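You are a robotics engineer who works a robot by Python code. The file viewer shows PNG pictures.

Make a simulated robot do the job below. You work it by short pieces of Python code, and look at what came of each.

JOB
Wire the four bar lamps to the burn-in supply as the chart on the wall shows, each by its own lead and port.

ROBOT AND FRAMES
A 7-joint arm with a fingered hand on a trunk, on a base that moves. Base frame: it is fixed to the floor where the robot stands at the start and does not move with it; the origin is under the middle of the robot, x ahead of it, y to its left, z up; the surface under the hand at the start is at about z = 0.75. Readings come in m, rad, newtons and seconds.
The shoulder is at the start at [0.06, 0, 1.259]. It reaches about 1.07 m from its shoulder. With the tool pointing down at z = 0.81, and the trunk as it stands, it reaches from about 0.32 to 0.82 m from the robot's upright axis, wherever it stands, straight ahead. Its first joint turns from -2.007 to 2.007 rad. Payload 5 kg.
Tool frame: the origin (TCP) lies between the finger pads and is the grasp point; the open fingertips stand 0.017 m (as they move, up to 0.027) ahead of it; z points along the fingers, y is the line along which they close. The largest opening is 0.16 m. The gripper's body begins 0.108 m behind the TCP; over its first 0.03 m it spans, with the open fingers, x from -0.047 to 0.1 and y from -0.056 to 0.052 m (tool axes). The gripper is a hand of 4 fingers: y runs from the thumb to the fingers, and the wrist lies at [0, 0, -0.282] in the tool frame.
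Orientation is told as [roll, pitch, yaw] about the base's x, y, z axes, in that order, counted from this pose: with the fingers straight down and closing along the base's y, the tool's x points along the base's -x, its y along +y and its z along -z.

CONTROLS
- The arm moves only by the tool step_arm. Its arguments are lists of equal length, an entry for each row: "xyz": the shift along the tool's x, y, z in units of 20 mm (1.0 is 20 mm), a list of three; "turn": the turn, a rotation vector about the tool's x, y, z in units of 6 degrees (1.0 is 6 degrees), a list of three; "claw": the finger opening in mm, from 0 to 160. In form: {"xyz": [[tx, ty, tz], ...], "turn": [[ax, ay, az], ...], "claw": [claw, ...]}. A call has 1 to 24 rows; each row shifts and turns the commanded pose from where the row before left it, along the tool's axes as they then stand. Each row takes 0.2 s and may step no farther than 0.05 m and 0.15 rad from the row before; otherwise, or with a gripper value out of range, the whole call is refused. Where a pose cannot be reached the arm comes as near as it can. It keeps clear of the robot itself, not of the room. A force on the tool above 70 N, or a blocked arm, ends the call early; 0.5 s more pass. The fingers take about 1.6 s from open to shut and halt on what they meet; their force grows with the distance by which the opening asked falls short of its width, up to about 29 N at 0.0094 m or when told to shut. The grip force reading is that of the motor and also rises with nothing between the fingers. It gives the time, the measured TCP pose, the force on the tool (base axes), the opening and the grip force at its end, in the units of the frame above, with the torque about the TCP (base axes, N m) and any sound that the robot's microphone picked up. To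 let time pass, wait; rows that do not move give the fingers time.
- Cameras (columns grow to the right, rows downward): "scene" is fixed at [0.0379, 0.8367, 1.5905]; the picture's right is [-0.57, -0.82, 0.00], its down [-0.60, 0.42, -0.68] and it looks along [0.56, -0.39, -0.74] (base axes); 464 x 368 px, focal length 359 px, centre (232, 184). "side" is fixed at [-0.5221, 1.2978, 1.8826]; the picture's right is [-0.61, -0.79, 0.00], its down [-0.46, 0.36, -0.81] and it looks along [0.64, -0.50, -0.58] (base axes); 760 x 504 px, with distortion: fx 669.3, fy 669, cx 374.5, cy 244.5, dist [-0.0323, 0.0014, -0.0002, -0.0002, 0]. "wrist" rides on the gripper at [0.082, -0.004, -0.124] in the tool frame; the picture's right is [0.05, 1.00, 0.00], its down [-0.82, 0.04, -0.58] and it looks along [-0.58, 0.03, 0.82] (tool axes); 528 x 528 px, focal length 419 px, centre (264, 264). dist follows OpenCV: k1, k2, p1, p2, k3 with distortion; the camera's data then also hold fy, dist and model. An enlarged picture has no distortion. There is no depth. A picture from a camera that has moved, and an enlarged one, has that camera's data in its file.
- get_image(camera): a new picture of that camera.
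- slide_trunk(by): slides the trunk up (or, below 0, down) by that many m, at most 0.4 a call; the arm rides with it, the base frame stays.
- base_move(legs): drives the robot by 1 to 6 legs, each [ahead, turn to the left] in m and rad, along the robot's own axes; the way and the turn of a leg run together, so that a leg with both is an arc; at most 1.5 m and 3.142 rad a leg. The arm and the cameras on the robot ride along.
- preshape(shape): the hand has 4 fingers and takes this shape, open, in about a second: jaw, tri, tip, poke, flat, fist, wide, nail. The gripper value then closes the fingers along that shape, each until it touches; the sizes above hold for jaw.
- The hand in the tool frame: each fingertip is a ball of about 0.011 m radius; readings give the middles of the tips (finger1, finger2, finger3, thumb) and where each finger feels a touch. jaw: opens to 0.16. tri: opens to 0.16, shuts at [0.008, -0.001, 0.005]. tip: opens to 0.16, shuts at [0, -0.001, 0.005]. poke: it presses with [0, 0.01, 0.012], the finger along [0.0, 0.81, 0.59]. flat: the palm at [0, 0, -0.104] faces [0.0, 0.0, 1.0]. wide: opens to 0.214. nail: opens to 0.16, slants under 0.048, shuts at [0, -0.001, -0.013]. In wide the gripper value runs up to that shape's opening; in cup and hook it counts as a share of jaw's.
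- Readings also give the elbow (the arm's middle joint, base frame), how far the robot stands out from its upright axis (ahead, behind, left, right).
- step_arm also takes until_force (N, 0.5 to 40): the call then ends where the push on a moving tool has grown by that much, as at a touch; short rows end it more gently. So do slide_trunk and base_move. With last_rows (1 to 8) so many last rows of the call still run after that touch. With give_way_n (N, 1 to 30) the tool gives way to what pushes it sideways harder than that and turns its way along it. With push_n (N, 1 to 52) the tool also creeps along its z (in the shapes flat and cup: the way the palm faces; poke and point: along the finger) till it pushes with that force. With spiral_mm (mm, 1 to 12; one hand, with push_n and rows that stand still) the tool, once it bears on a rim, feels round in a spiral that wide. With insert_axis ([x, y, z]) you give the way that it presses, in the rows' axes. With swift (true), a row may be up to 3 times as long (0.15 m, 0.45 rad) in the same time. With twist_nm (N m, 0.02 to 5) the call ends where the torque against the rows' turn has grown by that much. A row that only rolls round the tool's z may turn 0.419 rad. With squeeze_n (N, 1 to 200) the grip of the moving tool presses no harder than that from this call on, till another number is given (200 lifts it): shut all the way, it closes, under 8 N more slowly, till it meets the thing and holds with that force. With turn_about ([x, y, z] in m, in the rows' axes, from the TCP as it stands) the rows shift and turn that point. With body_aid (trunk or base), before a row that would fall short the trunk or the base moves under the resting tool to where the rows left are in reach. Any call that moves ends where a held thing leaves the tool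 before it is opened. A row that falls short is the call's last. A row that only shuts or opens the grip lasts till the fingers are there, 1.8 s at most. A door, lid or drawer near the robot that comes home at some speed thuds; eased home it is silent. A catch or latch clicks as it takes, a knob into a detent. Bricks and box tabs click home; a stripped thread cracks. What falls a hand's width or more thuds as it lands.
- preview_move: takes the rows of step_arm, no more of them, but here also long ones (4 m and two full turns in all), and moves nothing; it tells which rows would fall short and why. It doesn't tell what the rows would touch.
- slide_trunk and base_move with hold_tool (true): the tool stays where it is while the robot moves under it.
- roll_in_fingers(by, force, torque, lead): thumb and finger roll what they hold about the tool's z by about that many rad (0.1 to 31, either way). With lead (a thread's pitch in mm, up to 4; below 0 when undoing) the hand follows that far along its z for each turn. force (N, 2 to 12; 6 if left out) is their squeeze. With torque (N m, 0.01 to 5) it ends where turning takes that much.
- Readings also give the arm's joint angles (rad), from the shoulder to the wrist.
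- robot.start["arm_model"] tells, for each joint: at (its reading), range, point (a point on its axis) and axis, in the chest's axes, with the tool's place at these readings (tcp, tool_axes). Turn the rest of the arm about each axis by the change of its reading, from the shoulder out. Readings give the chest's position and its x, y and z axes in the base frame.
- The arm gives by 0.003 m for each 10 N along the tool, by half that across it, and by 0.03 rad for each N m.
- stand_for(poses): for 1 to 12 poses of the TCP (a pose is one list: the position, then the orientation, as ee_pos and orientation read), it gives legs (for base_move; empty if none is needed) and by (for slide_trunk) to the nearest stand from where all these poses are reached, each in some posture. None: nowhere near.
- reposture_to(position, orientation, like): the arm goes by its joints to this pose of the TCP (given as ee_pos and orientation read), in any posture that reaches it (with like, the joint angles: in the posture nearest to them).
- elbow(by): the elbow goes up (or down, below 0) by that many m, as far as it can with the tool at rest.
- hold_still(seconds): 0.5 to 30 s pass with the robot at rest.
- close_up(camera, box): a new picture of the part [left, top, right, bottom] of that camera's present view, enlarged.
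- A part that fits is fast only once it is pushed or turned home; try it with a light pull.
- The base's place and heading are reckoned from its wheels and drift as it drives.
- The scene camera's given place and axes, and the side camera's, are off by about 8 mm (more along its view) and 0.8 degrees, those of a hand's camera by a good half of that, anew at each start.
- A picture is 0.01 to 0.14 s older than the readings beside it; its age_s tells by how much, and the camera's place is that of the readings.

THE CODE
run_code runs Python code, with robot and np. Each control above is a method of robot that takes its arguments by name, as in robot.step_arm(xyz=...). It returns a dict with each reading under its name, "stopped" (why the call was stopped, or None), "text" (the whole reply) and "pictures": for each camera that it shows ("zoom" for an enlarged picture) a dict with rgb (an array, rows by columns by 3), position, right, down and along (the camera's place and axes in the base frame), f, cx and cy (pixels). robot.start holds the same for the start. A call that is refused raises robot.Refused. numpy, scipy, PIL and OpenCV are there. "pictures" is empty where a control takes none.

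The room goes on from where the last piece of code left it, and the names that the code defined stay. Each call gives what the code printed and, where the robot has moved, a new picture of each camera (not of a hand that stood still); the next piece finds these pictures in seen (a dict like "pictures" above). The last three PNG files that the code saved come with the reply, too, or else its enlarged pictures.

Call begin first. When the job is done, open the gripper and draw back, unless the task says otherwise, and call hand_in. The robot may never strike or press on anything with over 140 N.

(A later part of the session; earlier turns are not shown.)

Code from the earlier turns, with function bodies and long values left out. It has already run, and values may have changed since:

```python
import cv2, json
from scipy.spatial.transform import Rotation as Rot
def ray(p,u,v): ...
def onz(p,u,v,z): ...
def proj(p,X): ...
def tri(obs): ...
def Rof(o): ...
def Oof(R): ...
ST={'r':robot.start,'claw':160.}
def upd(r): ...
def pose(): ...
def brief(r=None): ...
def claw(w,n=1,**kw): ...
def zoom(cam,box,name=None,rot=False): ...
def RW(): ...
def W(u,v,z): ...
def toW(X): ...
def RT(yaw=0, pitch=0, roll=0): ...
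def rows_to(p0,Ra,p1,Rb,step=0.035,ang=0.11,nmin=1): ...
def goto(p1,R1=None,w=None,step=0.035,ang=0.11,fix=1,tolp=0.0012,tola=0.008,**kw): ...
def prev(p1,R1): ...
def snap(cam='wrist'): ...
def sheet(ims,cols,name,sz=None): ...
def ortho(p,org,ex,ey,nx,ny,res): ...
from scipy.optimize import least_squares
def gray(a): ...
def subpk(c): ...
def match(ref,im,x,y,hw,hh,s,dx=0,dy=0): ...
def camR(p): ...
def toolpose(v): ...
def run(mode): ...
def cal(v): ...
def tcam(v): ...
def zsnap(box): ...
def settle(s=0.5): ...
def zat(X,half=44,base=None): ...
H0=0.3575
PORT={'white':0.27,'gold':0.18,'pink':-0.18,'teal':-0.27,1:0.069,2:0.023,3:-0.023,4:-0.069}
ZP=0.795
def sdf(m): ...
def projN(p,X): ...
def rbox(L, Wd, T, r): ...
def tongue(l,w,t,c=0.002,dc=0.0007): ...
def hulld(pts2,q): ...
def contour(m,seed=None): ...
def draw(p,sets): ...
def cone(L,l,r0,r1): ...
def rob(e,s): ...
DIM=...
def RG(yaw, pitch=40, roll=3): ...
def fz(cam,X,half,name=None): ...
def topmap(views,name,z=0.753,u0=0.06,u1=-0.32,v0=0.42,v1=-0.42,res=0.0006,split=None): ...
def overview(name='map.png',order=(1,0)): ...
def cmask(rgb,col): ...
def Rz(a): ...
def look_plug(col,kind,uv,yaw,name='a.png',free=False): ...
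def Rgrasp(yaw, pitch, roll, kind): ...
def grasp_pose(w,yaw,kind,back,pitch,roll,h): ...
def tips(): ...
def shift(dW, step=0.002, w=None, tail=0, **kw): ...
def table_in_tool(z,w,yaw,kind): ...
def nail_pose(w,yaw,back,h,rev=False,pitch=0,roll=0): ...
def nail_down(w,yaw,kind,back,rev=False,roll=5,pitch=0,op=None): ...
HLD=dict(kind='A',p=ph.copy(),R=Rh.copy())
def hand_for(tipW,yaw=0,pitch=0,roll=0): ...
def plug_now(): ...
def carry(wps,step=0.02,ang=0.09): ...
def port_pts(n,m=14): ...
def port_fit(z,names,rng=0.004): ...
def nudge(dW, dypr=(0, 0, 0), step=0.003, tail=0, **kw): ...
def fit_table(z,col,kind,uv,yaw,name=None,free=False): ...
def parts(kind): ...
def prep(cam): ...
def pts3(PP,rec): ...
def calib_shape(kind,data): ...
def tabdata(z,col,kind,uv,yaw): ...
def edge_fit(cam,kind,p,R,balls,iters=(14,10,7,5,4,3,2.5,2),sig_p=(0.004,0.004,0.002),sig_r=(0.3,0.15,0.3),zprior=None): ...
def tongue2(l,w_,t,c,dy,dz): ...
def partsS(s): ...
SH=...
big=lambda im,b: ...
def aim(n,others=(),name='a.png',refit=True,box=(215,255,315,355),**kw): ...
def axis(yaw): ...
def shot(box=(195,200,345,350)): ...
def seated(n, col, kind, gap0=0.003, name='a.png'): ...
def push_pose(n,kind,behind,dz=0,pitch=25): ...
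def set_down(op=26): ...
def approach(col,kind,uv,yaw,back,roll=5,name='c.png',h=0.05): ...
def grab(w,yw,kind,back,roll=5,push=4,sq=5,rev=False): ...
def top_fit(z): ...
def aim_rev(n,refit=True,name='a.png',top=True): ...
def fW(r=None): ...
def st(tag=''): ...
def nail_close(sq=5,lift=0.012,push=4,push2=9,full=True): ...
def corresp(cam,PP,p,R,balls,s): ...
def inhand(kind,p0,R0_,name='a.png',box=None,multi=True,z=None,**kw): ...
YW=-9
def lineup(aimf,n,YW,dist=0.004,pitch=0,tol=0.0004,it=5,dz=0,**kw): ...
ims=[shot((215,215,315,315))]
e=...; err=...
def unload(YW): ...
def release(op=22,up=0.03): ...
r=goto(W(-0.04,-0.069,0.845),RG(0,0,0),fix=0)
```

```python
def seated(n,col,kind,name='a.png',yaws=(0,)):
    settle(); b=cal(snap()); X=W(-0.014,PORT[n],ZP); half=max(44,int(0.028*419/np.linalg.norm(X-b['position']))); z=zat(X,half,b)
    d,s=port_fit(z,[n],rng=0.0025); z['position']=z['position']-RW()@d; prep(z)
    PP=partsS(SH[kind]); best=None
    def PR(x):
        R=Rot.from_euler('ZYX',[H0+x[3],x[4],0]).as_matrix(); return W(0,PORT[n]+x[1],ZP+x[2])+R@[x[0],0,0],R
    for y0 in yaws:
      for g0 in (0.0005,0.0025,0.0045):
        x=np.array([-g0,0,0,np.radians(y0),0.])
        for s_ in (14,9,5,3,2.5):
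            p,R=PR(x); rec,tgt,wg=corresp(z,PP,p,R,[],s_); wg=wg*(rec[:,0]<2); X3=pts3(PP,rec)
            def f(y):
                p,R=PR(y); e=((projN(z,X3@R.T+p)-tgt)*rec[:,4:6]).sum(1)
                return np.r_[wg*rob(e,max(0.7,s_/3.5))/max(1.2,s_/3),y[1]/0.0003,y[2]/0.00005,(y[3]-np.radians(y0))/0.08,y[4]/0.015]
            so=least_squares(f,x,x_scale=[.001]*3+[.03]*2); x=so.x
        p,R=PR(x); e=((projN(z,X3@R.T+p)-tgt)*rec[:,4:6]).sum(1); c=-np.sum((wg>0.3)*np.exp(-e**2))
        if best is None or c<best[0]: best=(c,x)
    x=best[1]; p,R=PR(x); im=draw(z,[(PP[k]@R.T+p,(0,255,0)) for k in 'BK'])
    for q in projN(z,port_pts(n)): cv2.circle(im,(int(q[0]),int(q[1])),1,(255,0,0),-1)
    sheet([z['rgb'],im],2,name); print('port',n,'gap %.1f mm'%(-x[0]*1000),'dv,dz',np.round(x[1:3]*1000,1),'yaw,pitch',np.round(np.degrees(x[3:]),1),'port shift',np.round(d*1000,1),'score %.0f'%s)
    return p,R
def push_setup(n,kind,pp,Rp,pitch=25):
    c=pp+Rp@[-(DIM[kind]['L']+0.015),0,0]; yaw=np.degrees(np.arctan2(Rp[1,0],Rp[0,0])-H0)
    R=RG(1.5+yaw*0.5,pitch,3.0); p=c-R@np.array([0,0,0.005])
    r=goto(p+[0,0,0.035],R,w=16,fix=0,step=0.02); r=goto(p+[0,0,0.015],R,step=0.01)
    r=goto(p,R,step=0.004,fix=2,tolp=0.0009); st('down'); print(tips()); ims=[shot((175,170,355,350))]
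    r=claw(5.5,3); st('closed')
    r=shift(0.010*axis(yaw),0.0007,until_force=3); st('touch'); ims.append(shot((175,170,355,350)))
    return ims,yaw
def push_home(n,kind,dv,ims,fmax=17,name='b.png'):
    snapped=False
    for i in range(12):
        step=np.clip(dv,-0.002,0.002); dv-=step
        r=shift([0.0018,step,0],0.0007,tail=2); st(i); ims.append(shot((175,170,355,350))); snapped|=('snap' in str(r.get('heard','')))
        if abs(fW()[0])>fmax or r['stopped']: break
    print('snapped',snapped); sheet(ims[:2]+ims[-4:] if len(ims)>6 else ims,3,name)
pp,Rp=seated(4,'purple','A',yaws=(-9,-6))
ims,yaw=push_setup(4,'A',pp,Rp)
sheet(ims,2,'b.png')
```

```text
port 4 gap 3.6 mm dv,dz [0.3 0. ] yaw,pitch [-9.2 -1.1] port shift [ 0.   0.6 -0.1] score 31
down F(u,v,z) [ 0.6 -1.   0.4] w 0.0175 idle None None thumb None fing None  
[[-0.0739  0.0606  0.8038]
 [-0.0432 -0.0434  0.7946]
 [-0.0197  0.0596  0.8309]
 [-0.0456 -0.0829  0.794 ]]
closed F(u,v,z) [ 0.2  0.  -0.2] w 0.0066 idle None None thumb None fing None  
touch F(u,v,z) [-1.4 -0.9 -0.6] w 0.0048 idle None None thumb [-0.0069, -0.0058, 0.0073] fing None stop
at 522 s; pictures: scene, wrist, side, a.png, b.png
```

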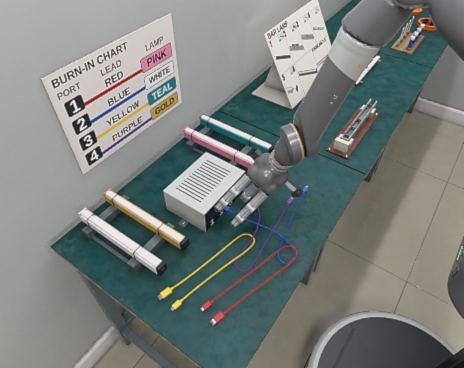

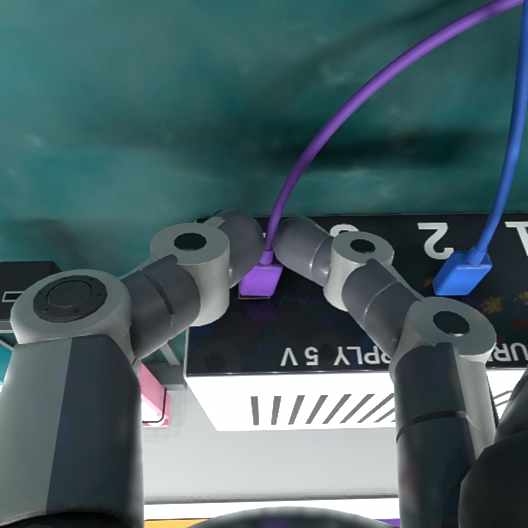

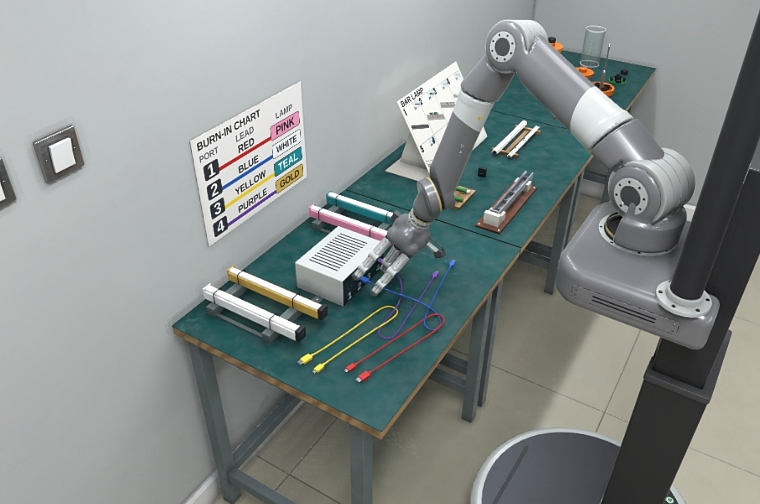

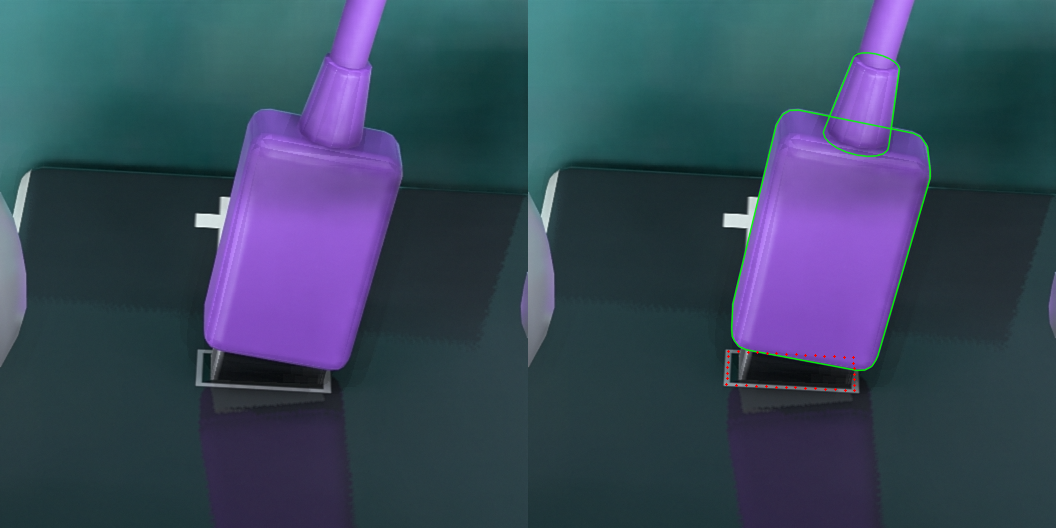

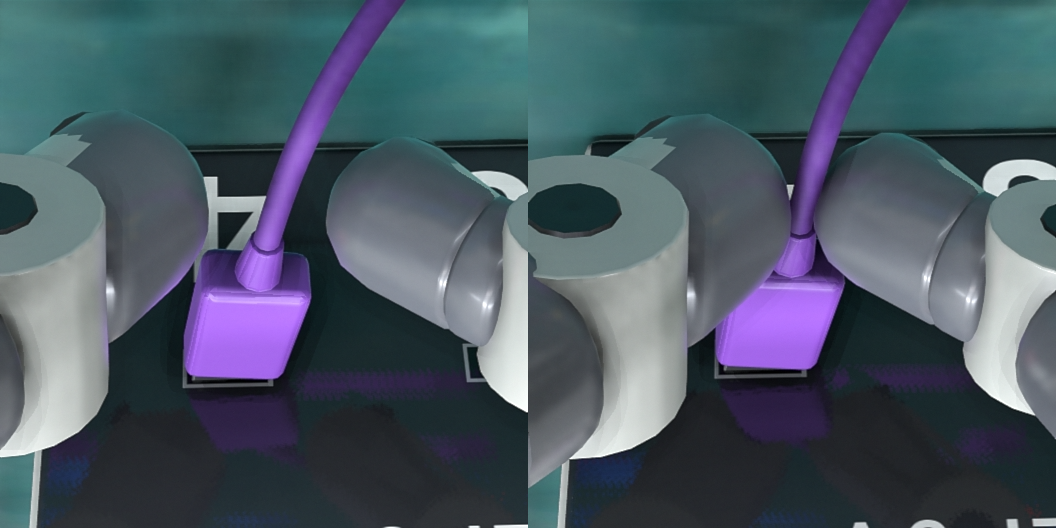

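```python
r=shift([0,0,0.001],0.001,tail=1)
push_home(4,'A',-0.0058,ims)
```

```text
0 F(u,v,z) [-3.   0.5  0.4] w 0.0042 idle None None thumb [-0.0077, -0.007, 0.0064] fing [-0.0017, 0.0033, 0.0058]  
1 F(u,v,z) [-4.9  0.5  0. ] w 0.0042 idle None None thumb [-0.0069, -0.0074, 0.0063] fing [-0.0049, 0.0059, 0.0079]  
2 F(u,v,z) [-7.   0.5  0.3] w 0.0042 idle None None thumb [-0.008, -0.0065, 0.0066] fing [-0.007, 0.0078, 0.0088]  
3 F(u,v,z) [-8.2  0.3 -0.2] w 0.0042 idle None [-0.0392, 0.1223, -0.0091] thumb [-0.0084, -0.0066, 0.0067] fing [-0.0072, 0.0078, 0.0087]  
4 F(u,v,z) [-9.   0.2 -0. ] w 0.0042 idle None [-0.039, 0.1227, -0.0092] thumb [-0.0078, -0.0075, 0.0071] fing [-0.0075, 0.0082, 0.0086]  snap
5 F(u,v,z) [-9.9  1.2 -0.1] w 0.0042 idle None [-0.0394, 0.1236, -0.0087] thumb [-0.007, -0.0062, 0.0071] fing [-0.0071, 0.0087, 0.0085]  
6 F(u,v,z) [-13.4  -0.2   0.6] w 0.0045 idle None [-0.0393, 0.1226, -0.0102] thumb [-0.0063, -0.0075, 0.0068] fing [-0.0067, 0.0077, 0.0087]  
7 F(u,v,z) [-14.5   0.6   0.4] w 0.0046 idle None [-0.0388, 0.1236, -0.0102] thumb [-0.0075, -0.007, 0.0064] fing [-0.0074, 0.0073, 0.0085]  
8 F(u,v,z) [-19.1   0.3   0. ] w 0.0047 idle None [-0.0387, 0.1234, -0.0105] thumb [-0.0065, -0.0077, 0.0072] fing [-0.0057, 0.0079, 0.008]  
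snapped True
at 533 s; pictures: scene, wrist, side, b.png
```

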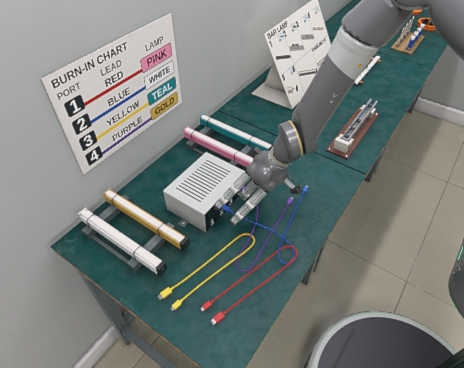

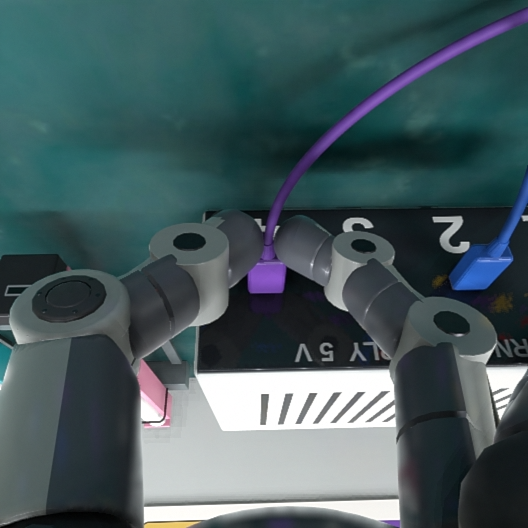

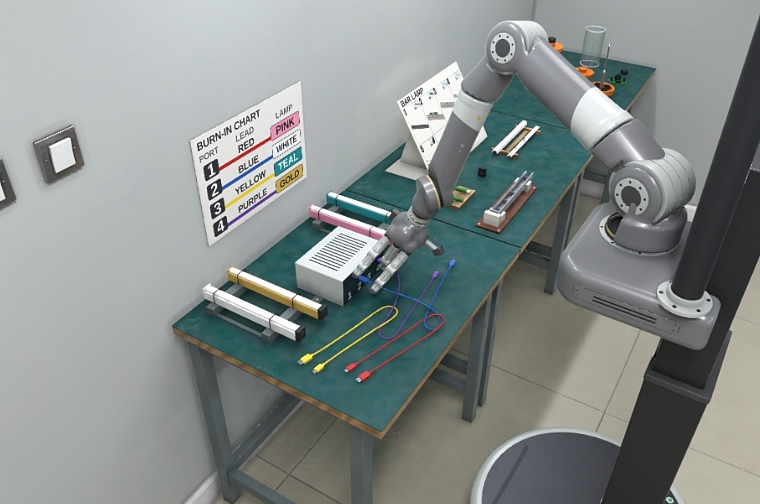

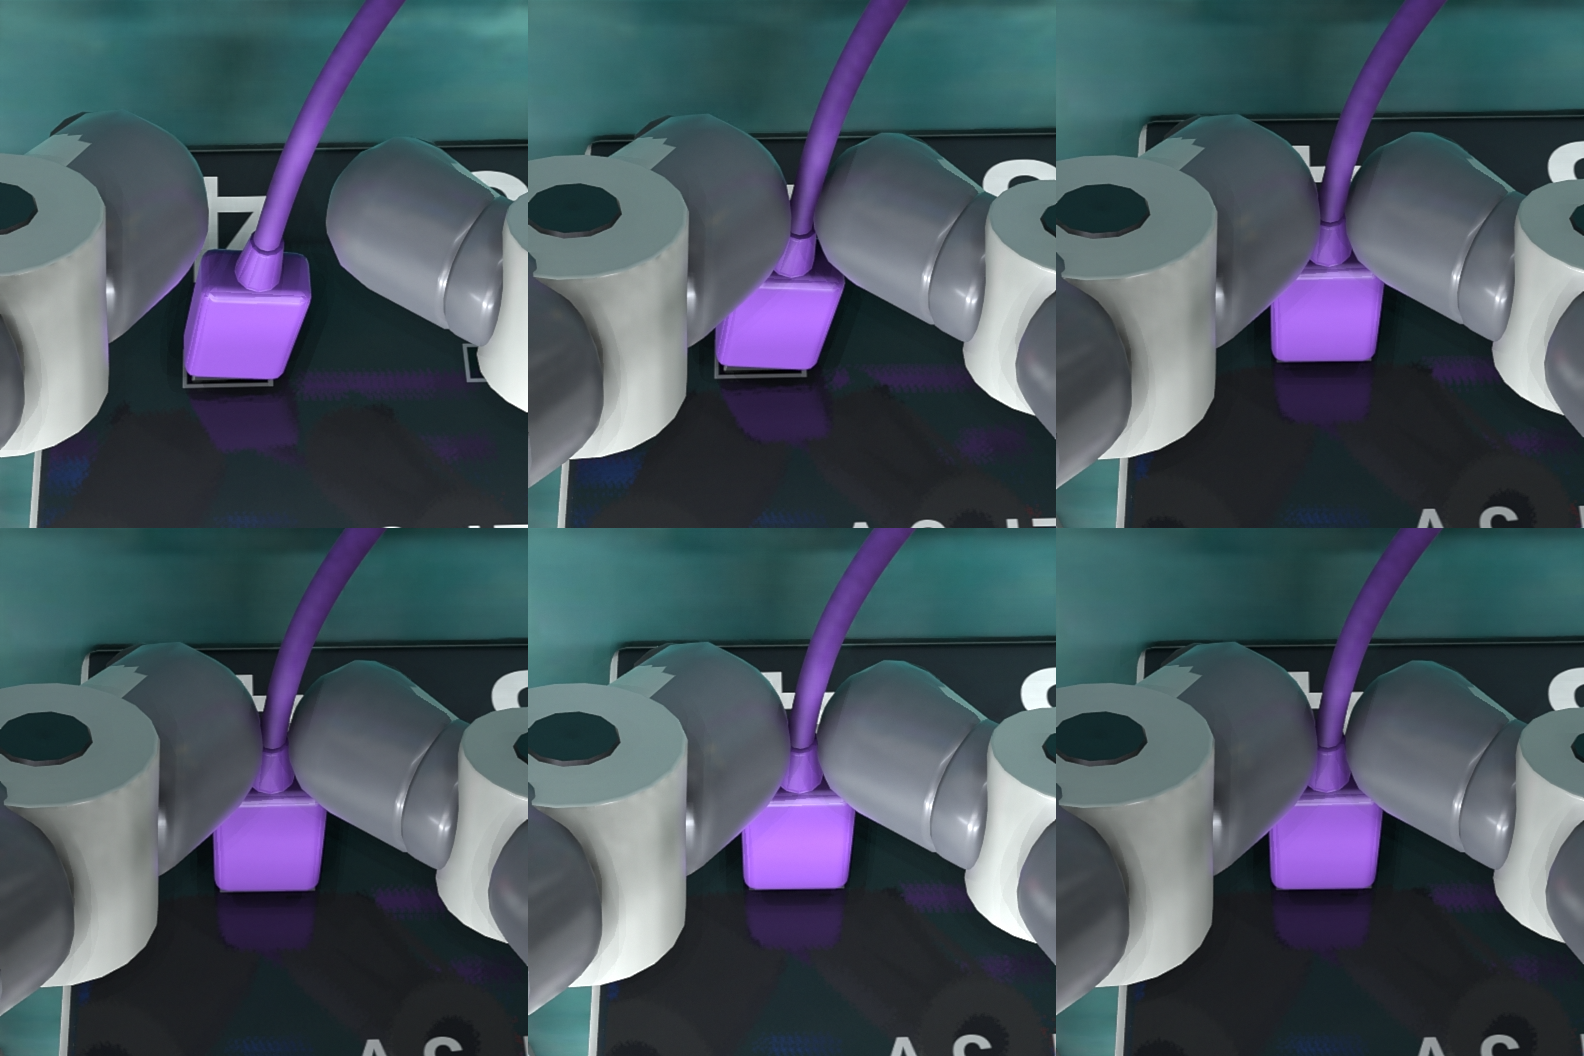

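```python
def after_push(n,col,kind):
    r=shift([-0.009,0,0],0.002,tail=1); r=claw(20,3); r=shift([-0.004,0,0.03],0.005)
    r=goto(W(-0.03,PORT[n],0.855),RG(0,-3,0),w=40,fix=0)
    return seated(n,col,kind)
def overview(name='map.png',order=(1,0)):
    vs=[None,None]
    for i in order:
        r=goto(W(-0.21,(0.17,-0.15)[i],1.05),RT(0,-8),w=160,fix=0,step=0.045,ang=0.14); assert not r['stopped']
        settle(); vs[i]=cal(snap())
    topmap(vs,name,split=[-0.005]); return vs
after_push(4,'purple','A')
OV=overview()
```

```text
port 4 gap 1.0 mm dv,dz [-0.4  0. ] yaw,pitch [-0.2  3.5] port shift [ 0.1  0.6 -1.6] score 6
at 544 s; pictures: scene, wrist, side, a.png, map.png
```

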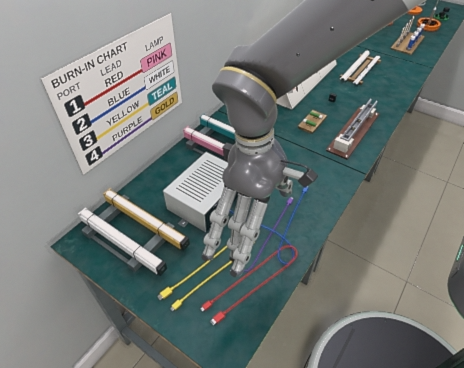

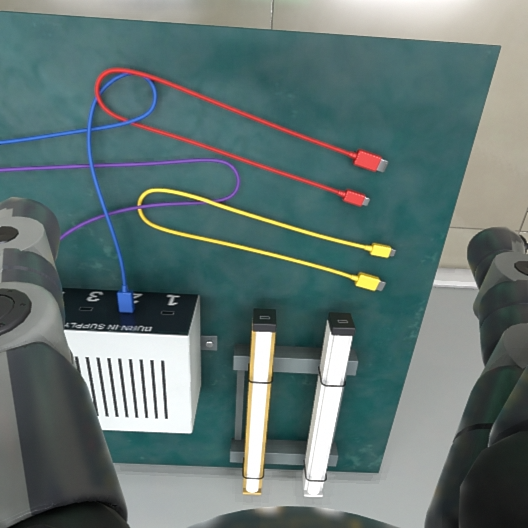

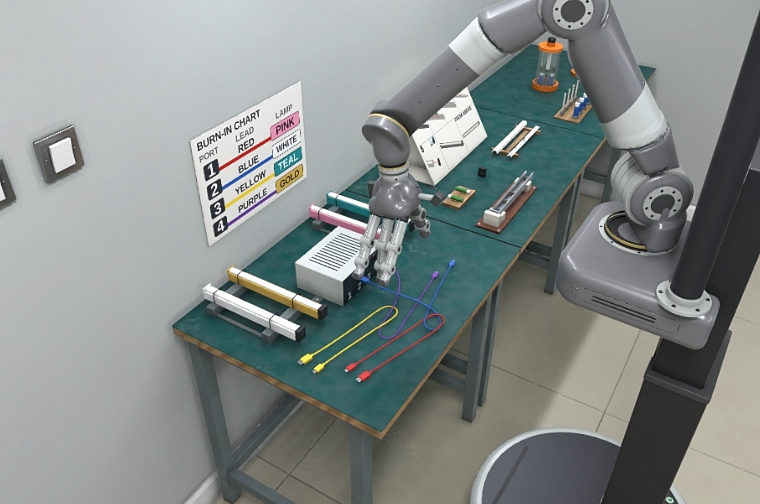

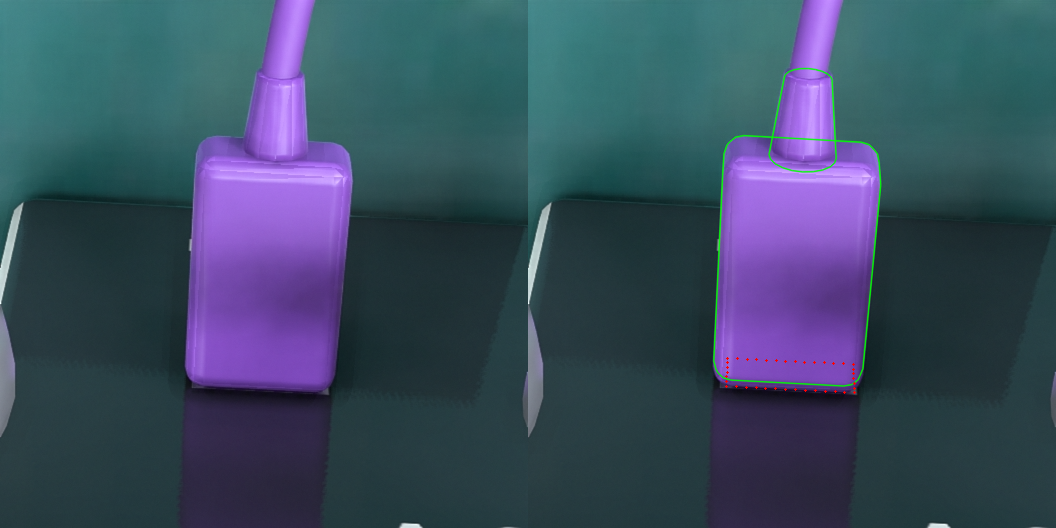

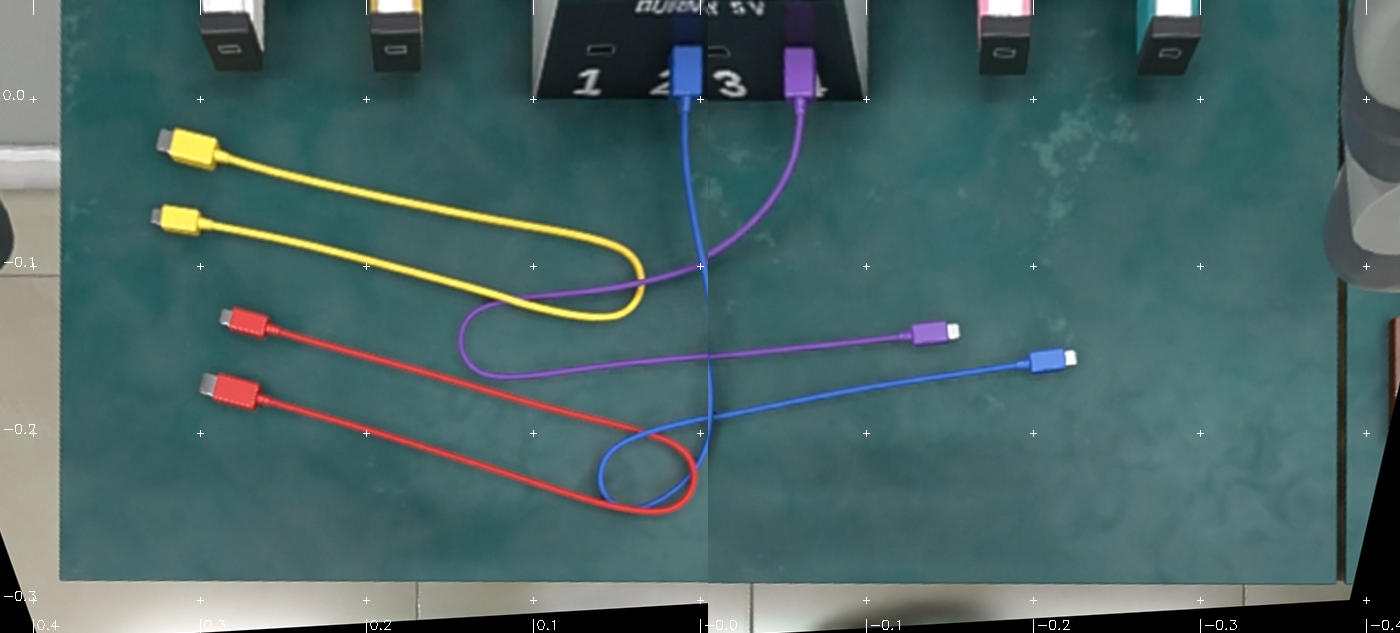

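```python
import inspect
vs=overview()
```

```text
at 549 s; pictures: scene, wrist, side, map.png
```

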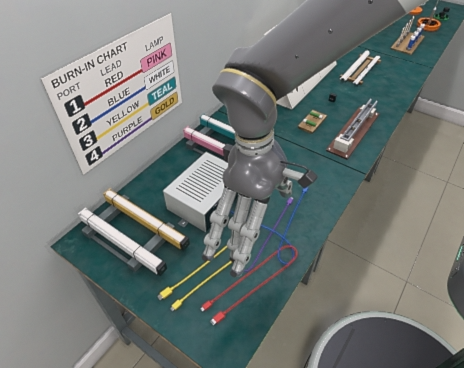

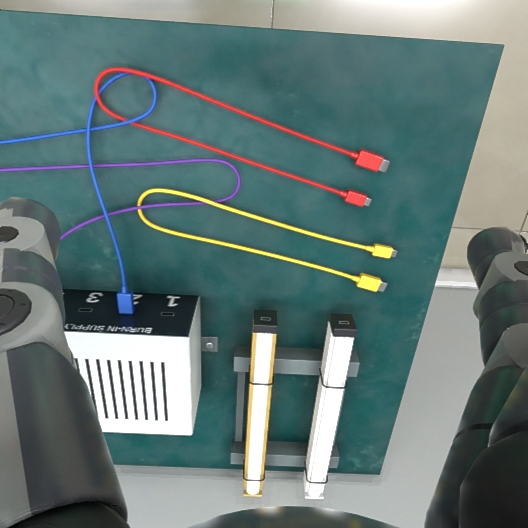

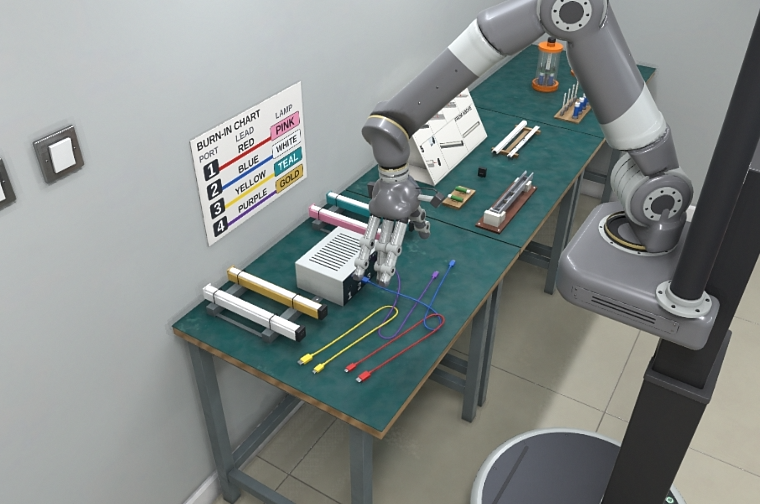

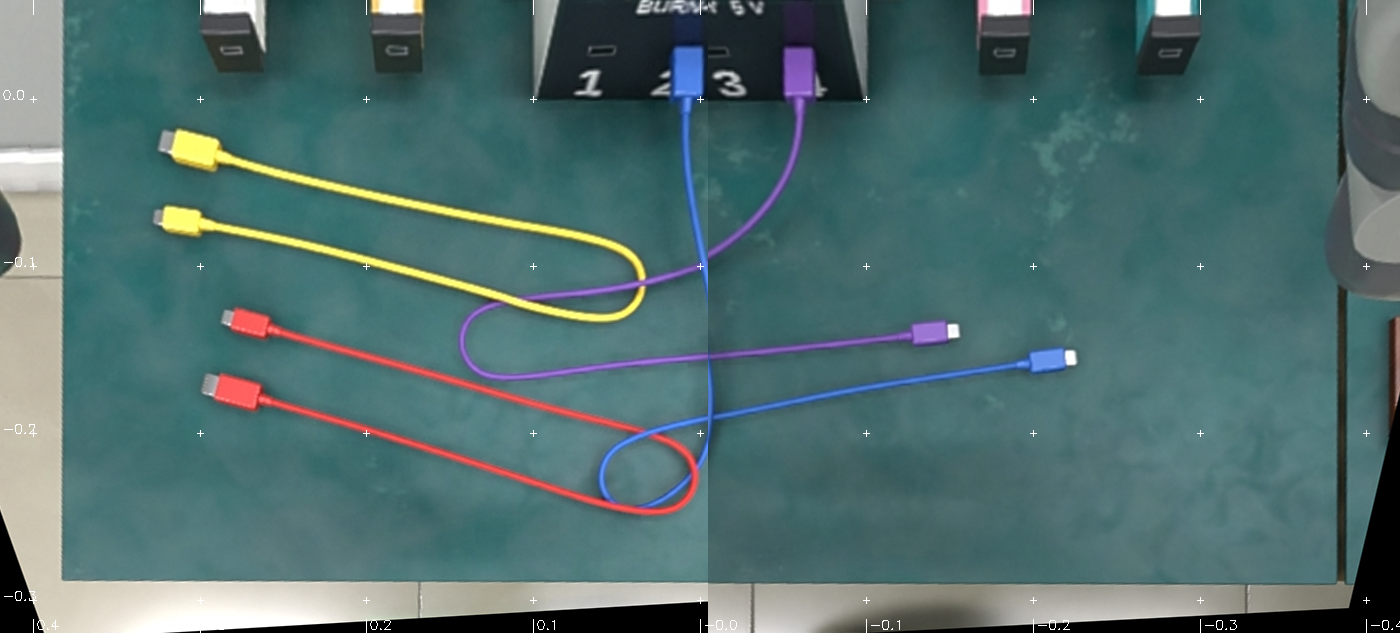

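```python
upd(robot.preshape(shape='nail')); ST['claw']=28
claw(28,3)
p,R=nail_pose((-0.028,0.317),86,0.008,0.10,False,0,5)
r=goto(p,R,w=28,fix=0); brief(); print(r['joint angles'])
p,R=nail_pose((-0.028,0.317),86,0.008,0.075,False,0,5)
r=goto(p,R,w=28,fix=0)
w,yw,_=look_plug('yellow','A',(-0.028,0.317),76,'c.png'); print(w,yw); print(tips())
```

```text
t 556.7 stop None p [0.4541, 0.7477, 0.8523] o [0.091, 0.004, 1.863] F [0.2, 1.2, -0.3] T [-0.01, -0.01, 0.03] w 0.0283 gf 0.2
    joints allow a turn about the tool's z of : [6.283, -0.175]
[-0.431, 1.192, 0.112, 1.105, -0.372, 1.089, -2.869]
yellow A front at [-0.028   0.3154  0.7544] yaw 75.5 tilt [ 0.     -0.0002] inliers 256 / 276
[-0.028   0.3154  0.7544] 75.49930912218974
[[-0.1556  0.2903  0.8524]
 [-0.0534  0.3119  0.8403]
 [-0.1507  0.3501  0.8534]
 [-0.0022  0.3088  0.8391]]
at 558 s; pictures: scene, wrist, side, c.png
```

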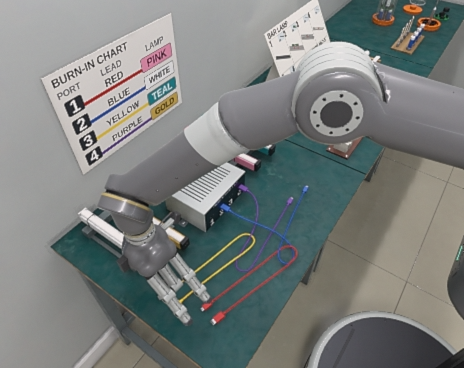

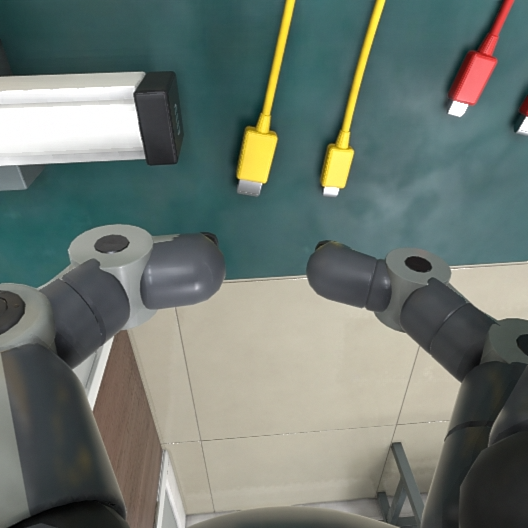

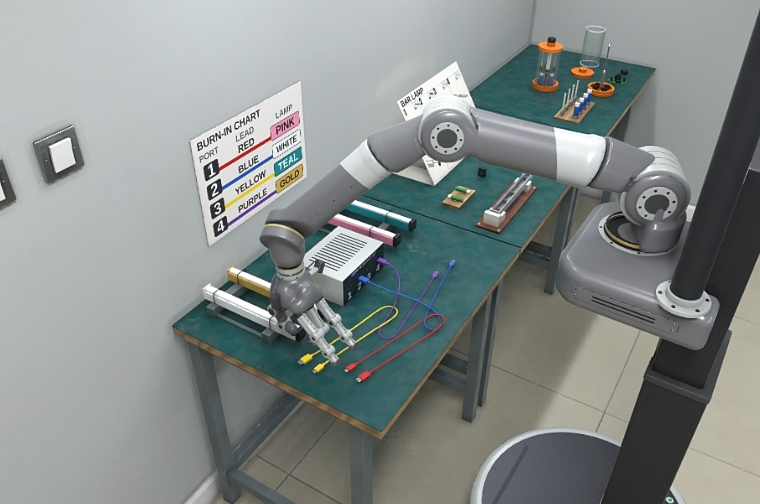

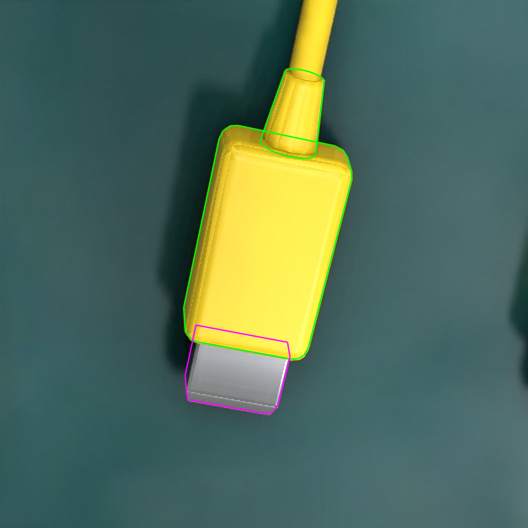

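```python
c=np.array(w[:2])-0.008*axis(yw)[:2]
p,R=nail_pose(c,86,0,0.03,False,0,5); r=goto(p,R,w=25,step=0.008,fix=0,until_force=5); st('30mm')
nail_down(c,86,'A',0,op=25)
ims=[snap()['rgb'],shot((195,180,345,330))]; sheet(ims,2,'a.png'); print(tips())
```

```text
30mm F(u,v,z) [0.3 0.9 0.1] w 0.0251 idle None None thumb None fing None  
t 566.4 stop None p [0.4571, 0.7453, 0.7507] o [0.09, 0.005, 1.851] F [1.0, -0.2, 1.5] T [0.01, -0.05, -0.01] w 0.0249 gf 0.1
    mean force : [0.29, -0.25, 1.11]
    touch : [None, None, None, [0.0002, -0.0261, -0.001]]
[[-0.1556  0.2862  0.7746]
 [-0.0529  0.3089  0.7647]
 [-0.1462  0.3461  0.771 ]
 [-0.0047  0.3052  0.7627]]
at 566 s; pictures: scene, wrist, side, a.png
```

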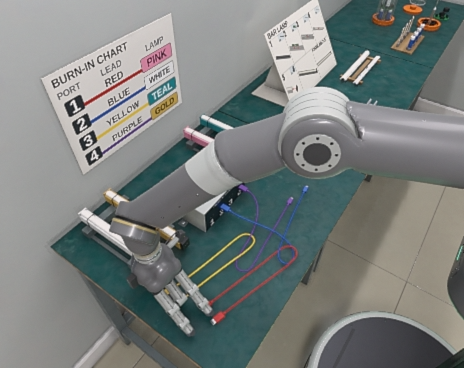

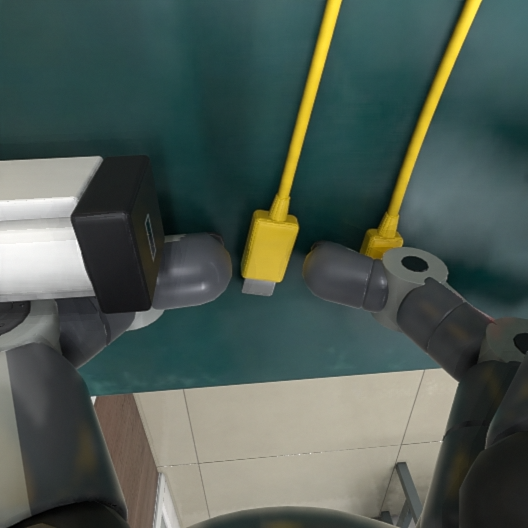

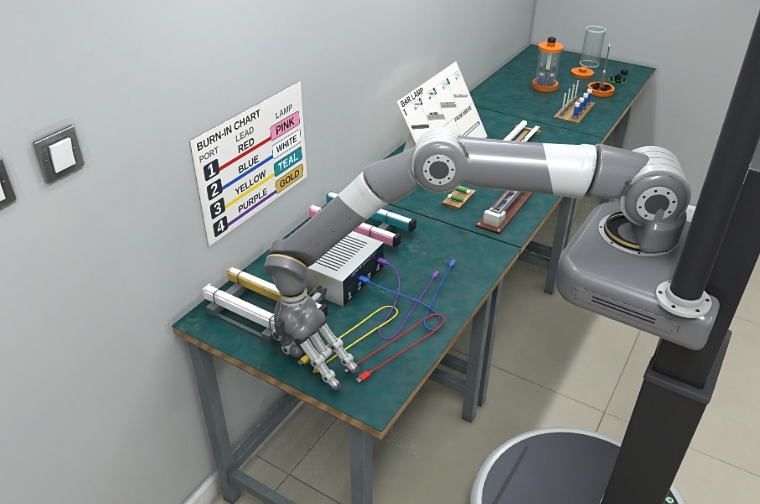

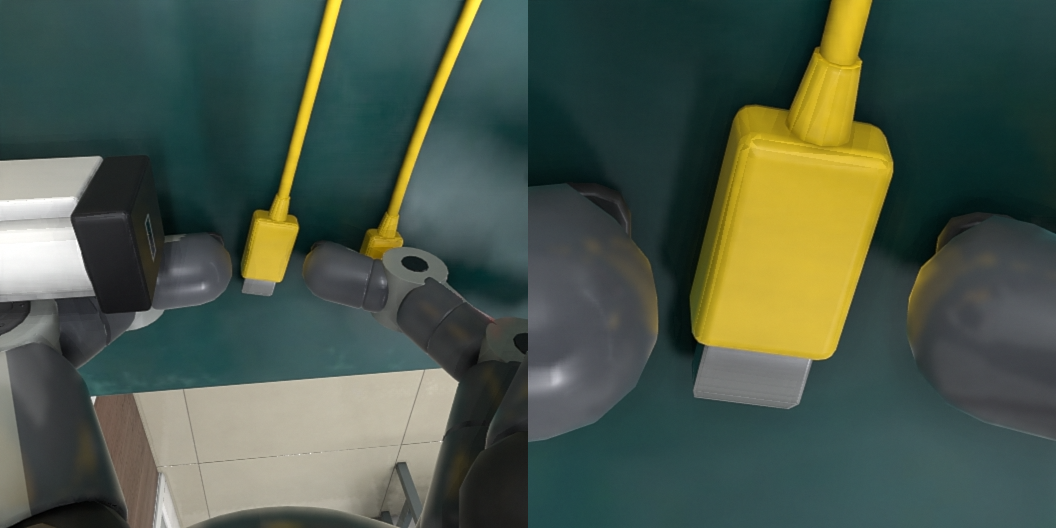

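```python
r=claw(ST['claw'],2,push_n=3)
r=claw(0,3,push_n=3,squeeze_n=5); brief()
r=shift([0,0,0.003],0.001,tail=1); brief()
im0=shot((195,180,345,330))
r=shift([0.001,0.027,0],0.003,tail=1); brief()
im1=shot((195,180,345,330))
r=shift([0,0,-0.005],0.001,until_force=2); brief()
r=claw(26,3); im2=shot((195,180,345,330))
r=shift([0,0,0.045],0.008)
sheet([im0,im1,im2],3,'a.png')
w,yw,_=look_plug('yellow','A',(-0.027,0.342),82,'c.png')
```

```text
t 569.1 stop None p [0.4563, 0.7439, 0.7485] o [0.096, 0.003, 1.853] F [-1.3, -0.9, 4.1] T [0.0, 0.15, 0.02] w 0.0112 gf 4.5
    mean force : [-0.75, -0.32, 3.36]
    touch : [[0.0308, 0.1007, 0.0077], [0.0008, 0.0069, -0.0079], [-0.0293, 0.1021, 0.0105], [-0.0034, -0.0119, -0.0057]]
    joints allow a turn about the tool's z of : [6.283, -0.175]
t 570.1 stop None p [0.4562, 0.7453, 0.7527] o [0.092, 0.004, 1.85] F [0.1, 0.3, 1.7] T [0.0, 0.04, 0.01] w 0.0102 gf 5.0
    touch : [None, [0.0026, 0.0054, -0.0051], [-0.0301, 0.0996, 0.0115], [-0.0024, -0.0106, -0.0061]]
    joints allow a turn about the tool's z of : [6.283, -0.175]
t 572.4 stop None p [0.4481, 0.7689, 0.7535] o [0.092, 0.004, 1.85] F [0.3, -3.1, 4.1] T [0.01, 0.03, 0.05] w 0.01 gf 4.8
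    touch : [None, [-0.0006, 0.006, -0.0043], None, [0.0, -0.0106, -0.0053]]
    joints allow a turn about the tool's z of : [6.283, -0.175]
t 573.5 stop stopped in row 3: the force on the tool changed by as much as was asked; the commanded pose now lies on the row's line, as far along as the tool got p [0.4481, 0.769, 0.7534] o [0.092, 0.004, 1.85] F [0.6, -0.6, 1.5] T [-0.03, 0.04, 0.04] w 0.0101 gf 4.4
    touch : [None, [0.0, 0.0065, -0.0031], None, [0.0003, -0.0098, -0.0054]]
    joints allow a turn about the tool's z of : [6.283, -0.175]
    stopped in row 3 : the force on the tool changed by as much as was asked; the commanded pose now lies on the row's line, as far along as the tool got
yellow A front at [-0.0288  0.3401  0.7544] yaw 84.7 tilt [-0.0001 -0.0002] inliers 257 / 273
at 577 s; pictures: scene, wrist, side, a.png, c.png
```

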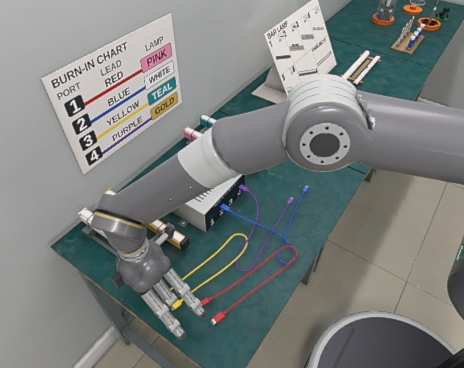

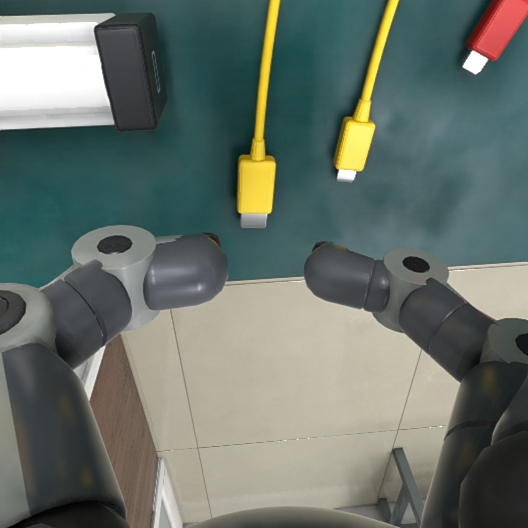

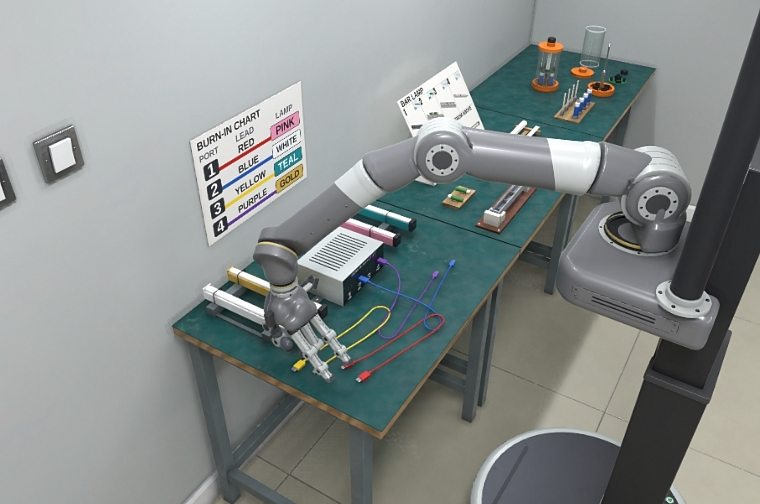

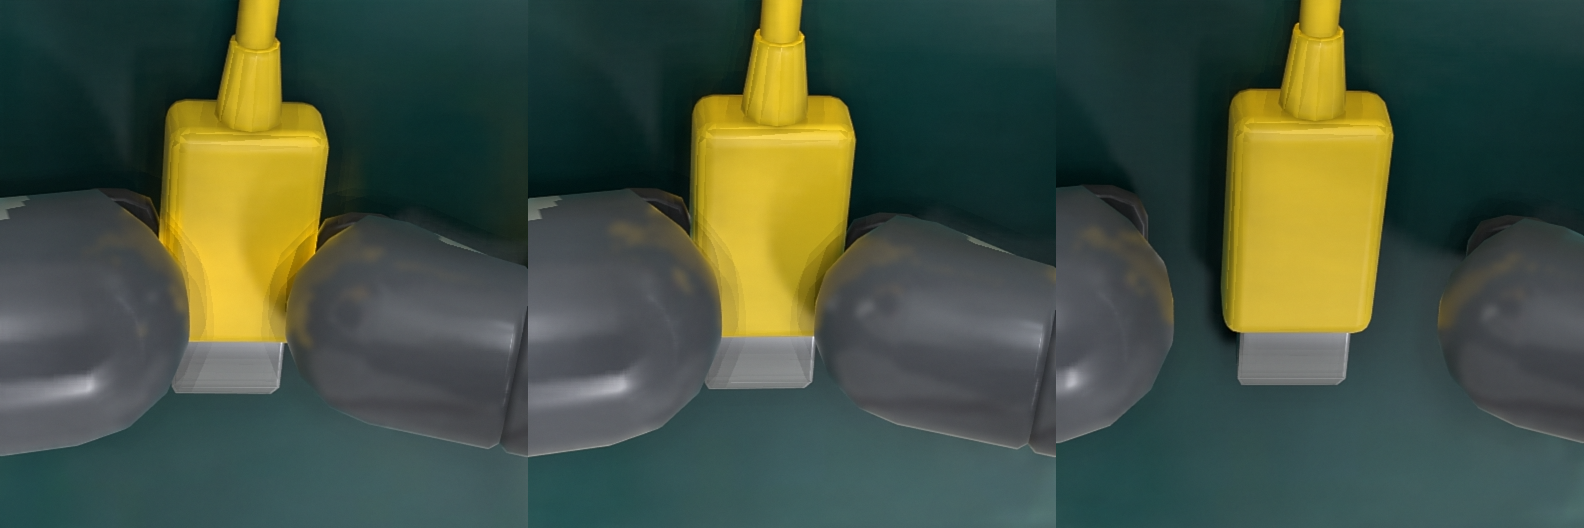

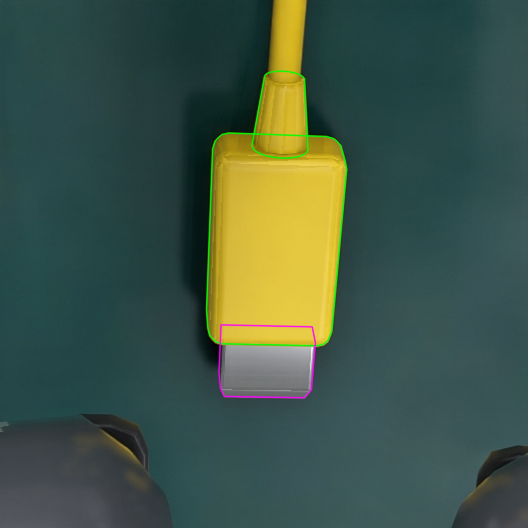

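```python
grab(w,yw,'A',0.0205)
r=claw(0,8,squeeze_n=200); brief()
HLD['p'],HLD['R']=inhand('A',HLD['p'],HLD['R'],name='b.png'); print(np.array(ST['r']['fingertips']))
```

```text
t 584.1 stop None p [0.4521, 0.7551, 0.7509] o [0.083, 0.001, 1.833] F [-1.3, -0.5, 3.9] T [0.01, -0.07, -0.02] w 0.0246 gf 0.1
    mean force : [-0.77, -0.66, 2.45]
    touch : [None, None, None, [0.0001, -0.0253, -0.0011]]
plug in tool before closing [-22.4008  -1.2983  -3.8872]
in hand: front [-21.6  -0.9  -4.6] tip [-30.6  -0.9  -4.6] y,p(down+),r(left up+) [ 0.2  0.3 -4.8] cost 0.06
t 586.8 stop None p [0.4527, 0.7561, 0.7501] o [0.086, -0.001, 1.834] F [-0.2, 1.0, 5.0] T [-0.07, 0.1, -0.01] w 0.0111 gf 5.1
    mean force : [0.45, 0.46, 3.1]
    touch : [[0.0302, 0.1054, 0.0078], [-0.0001, 0.0066, -0.0093], None, [-0.0002, -0.0127, -0.0072]]
    joints allow a turn about the tool's z of : [6.283, -0.349]
t 587.5 stop None p [0.4528, 0.7562, 0.7501] o [0.09, 0.0, 1.833] F [-0.6, -0.7, 8.9] T [-0.12, 0.16, -0.04] w 0.0111 gf 5.4
    mean force : [-0.26, -0.34, 7.22]
    touch : [[0.0296, 0.1025, 0.0089], [-0.0003, 0.0072, -0.0085], None, [-0.0006, -0.0139, -0.0071]]
    joints allow a turn about the tool's z of : [6.283, -0.349]
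t 589.3 stop None p [0.453, 0.7575, 0.7488] o [0.082, -0.002, 1.831] F [-0.1, -0.1, 9.1] T [0.07, -0.08, 0.0] w 0.012 gf 5.1
    mean force : [0.06, -0.18, 8.87]
    touch : [None, [-0.0003, 0.0069, -0.0096], None, [-0.0003, -0.0151, -0.0064]]
    joints allow a turn about the tool's z of : [6.283, -0.349]
t 592.2 stop None p [0.4517, 0.7542, 0.7629] o [0.086, 0.001, 1.833] F [0.4, -1.2, -0.3] T [0.01, -0.02, -0.01] w 0.0071 gf 17.2
    mean force : [0.29, -0.07, -0.11]
    touch : [None, [-0.0008, 0.0067, -0.0036], None, [-0.0009, -0.0101, -0.0028]]
    joints allow a turn about the tool's z of : [6.283, -0.349]
in hand: front [-20.9  -1.8  -3. ] tip [-29.9  -1.8  -3. ] y,p(down+),r(left up+) [ -0.2   0.1 -11.3] cost 0.05
t 593.9 stop None p [0.4517, 0.7542, 0.7629] o [0.086, 0.001, 1.833] F [1.4, 0.2, 0.2] T [0.01, 0.0, 0.03] w 0.0066 gf 28.6
    mean force : [-0.03, 0.07, -0.22]
    touch : [None, [-0.0008, 0.0069, -0.0017], None, [-0.0014, -0.01, -0.0016]]
    joints allow a turn about the tool's z of : [6.283, -0.349]
in hand: front [-21.   -1.7  -2.9] tip [-30.   -1.7  -2.9] y,p(down+),r(left up+) [-0.2  0.1 -9.4] cost 0.06
[[ 0.0304  0.098   0.0027]
 [-0.0008  0.0135 -0.0122]
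 [-0.0305  0.0972  0.0041]
 [-0.0005 -0.0185 -0.0128]]
at 594 s; pictures: scene, wrist, side, t.png, a.png, b.png
```

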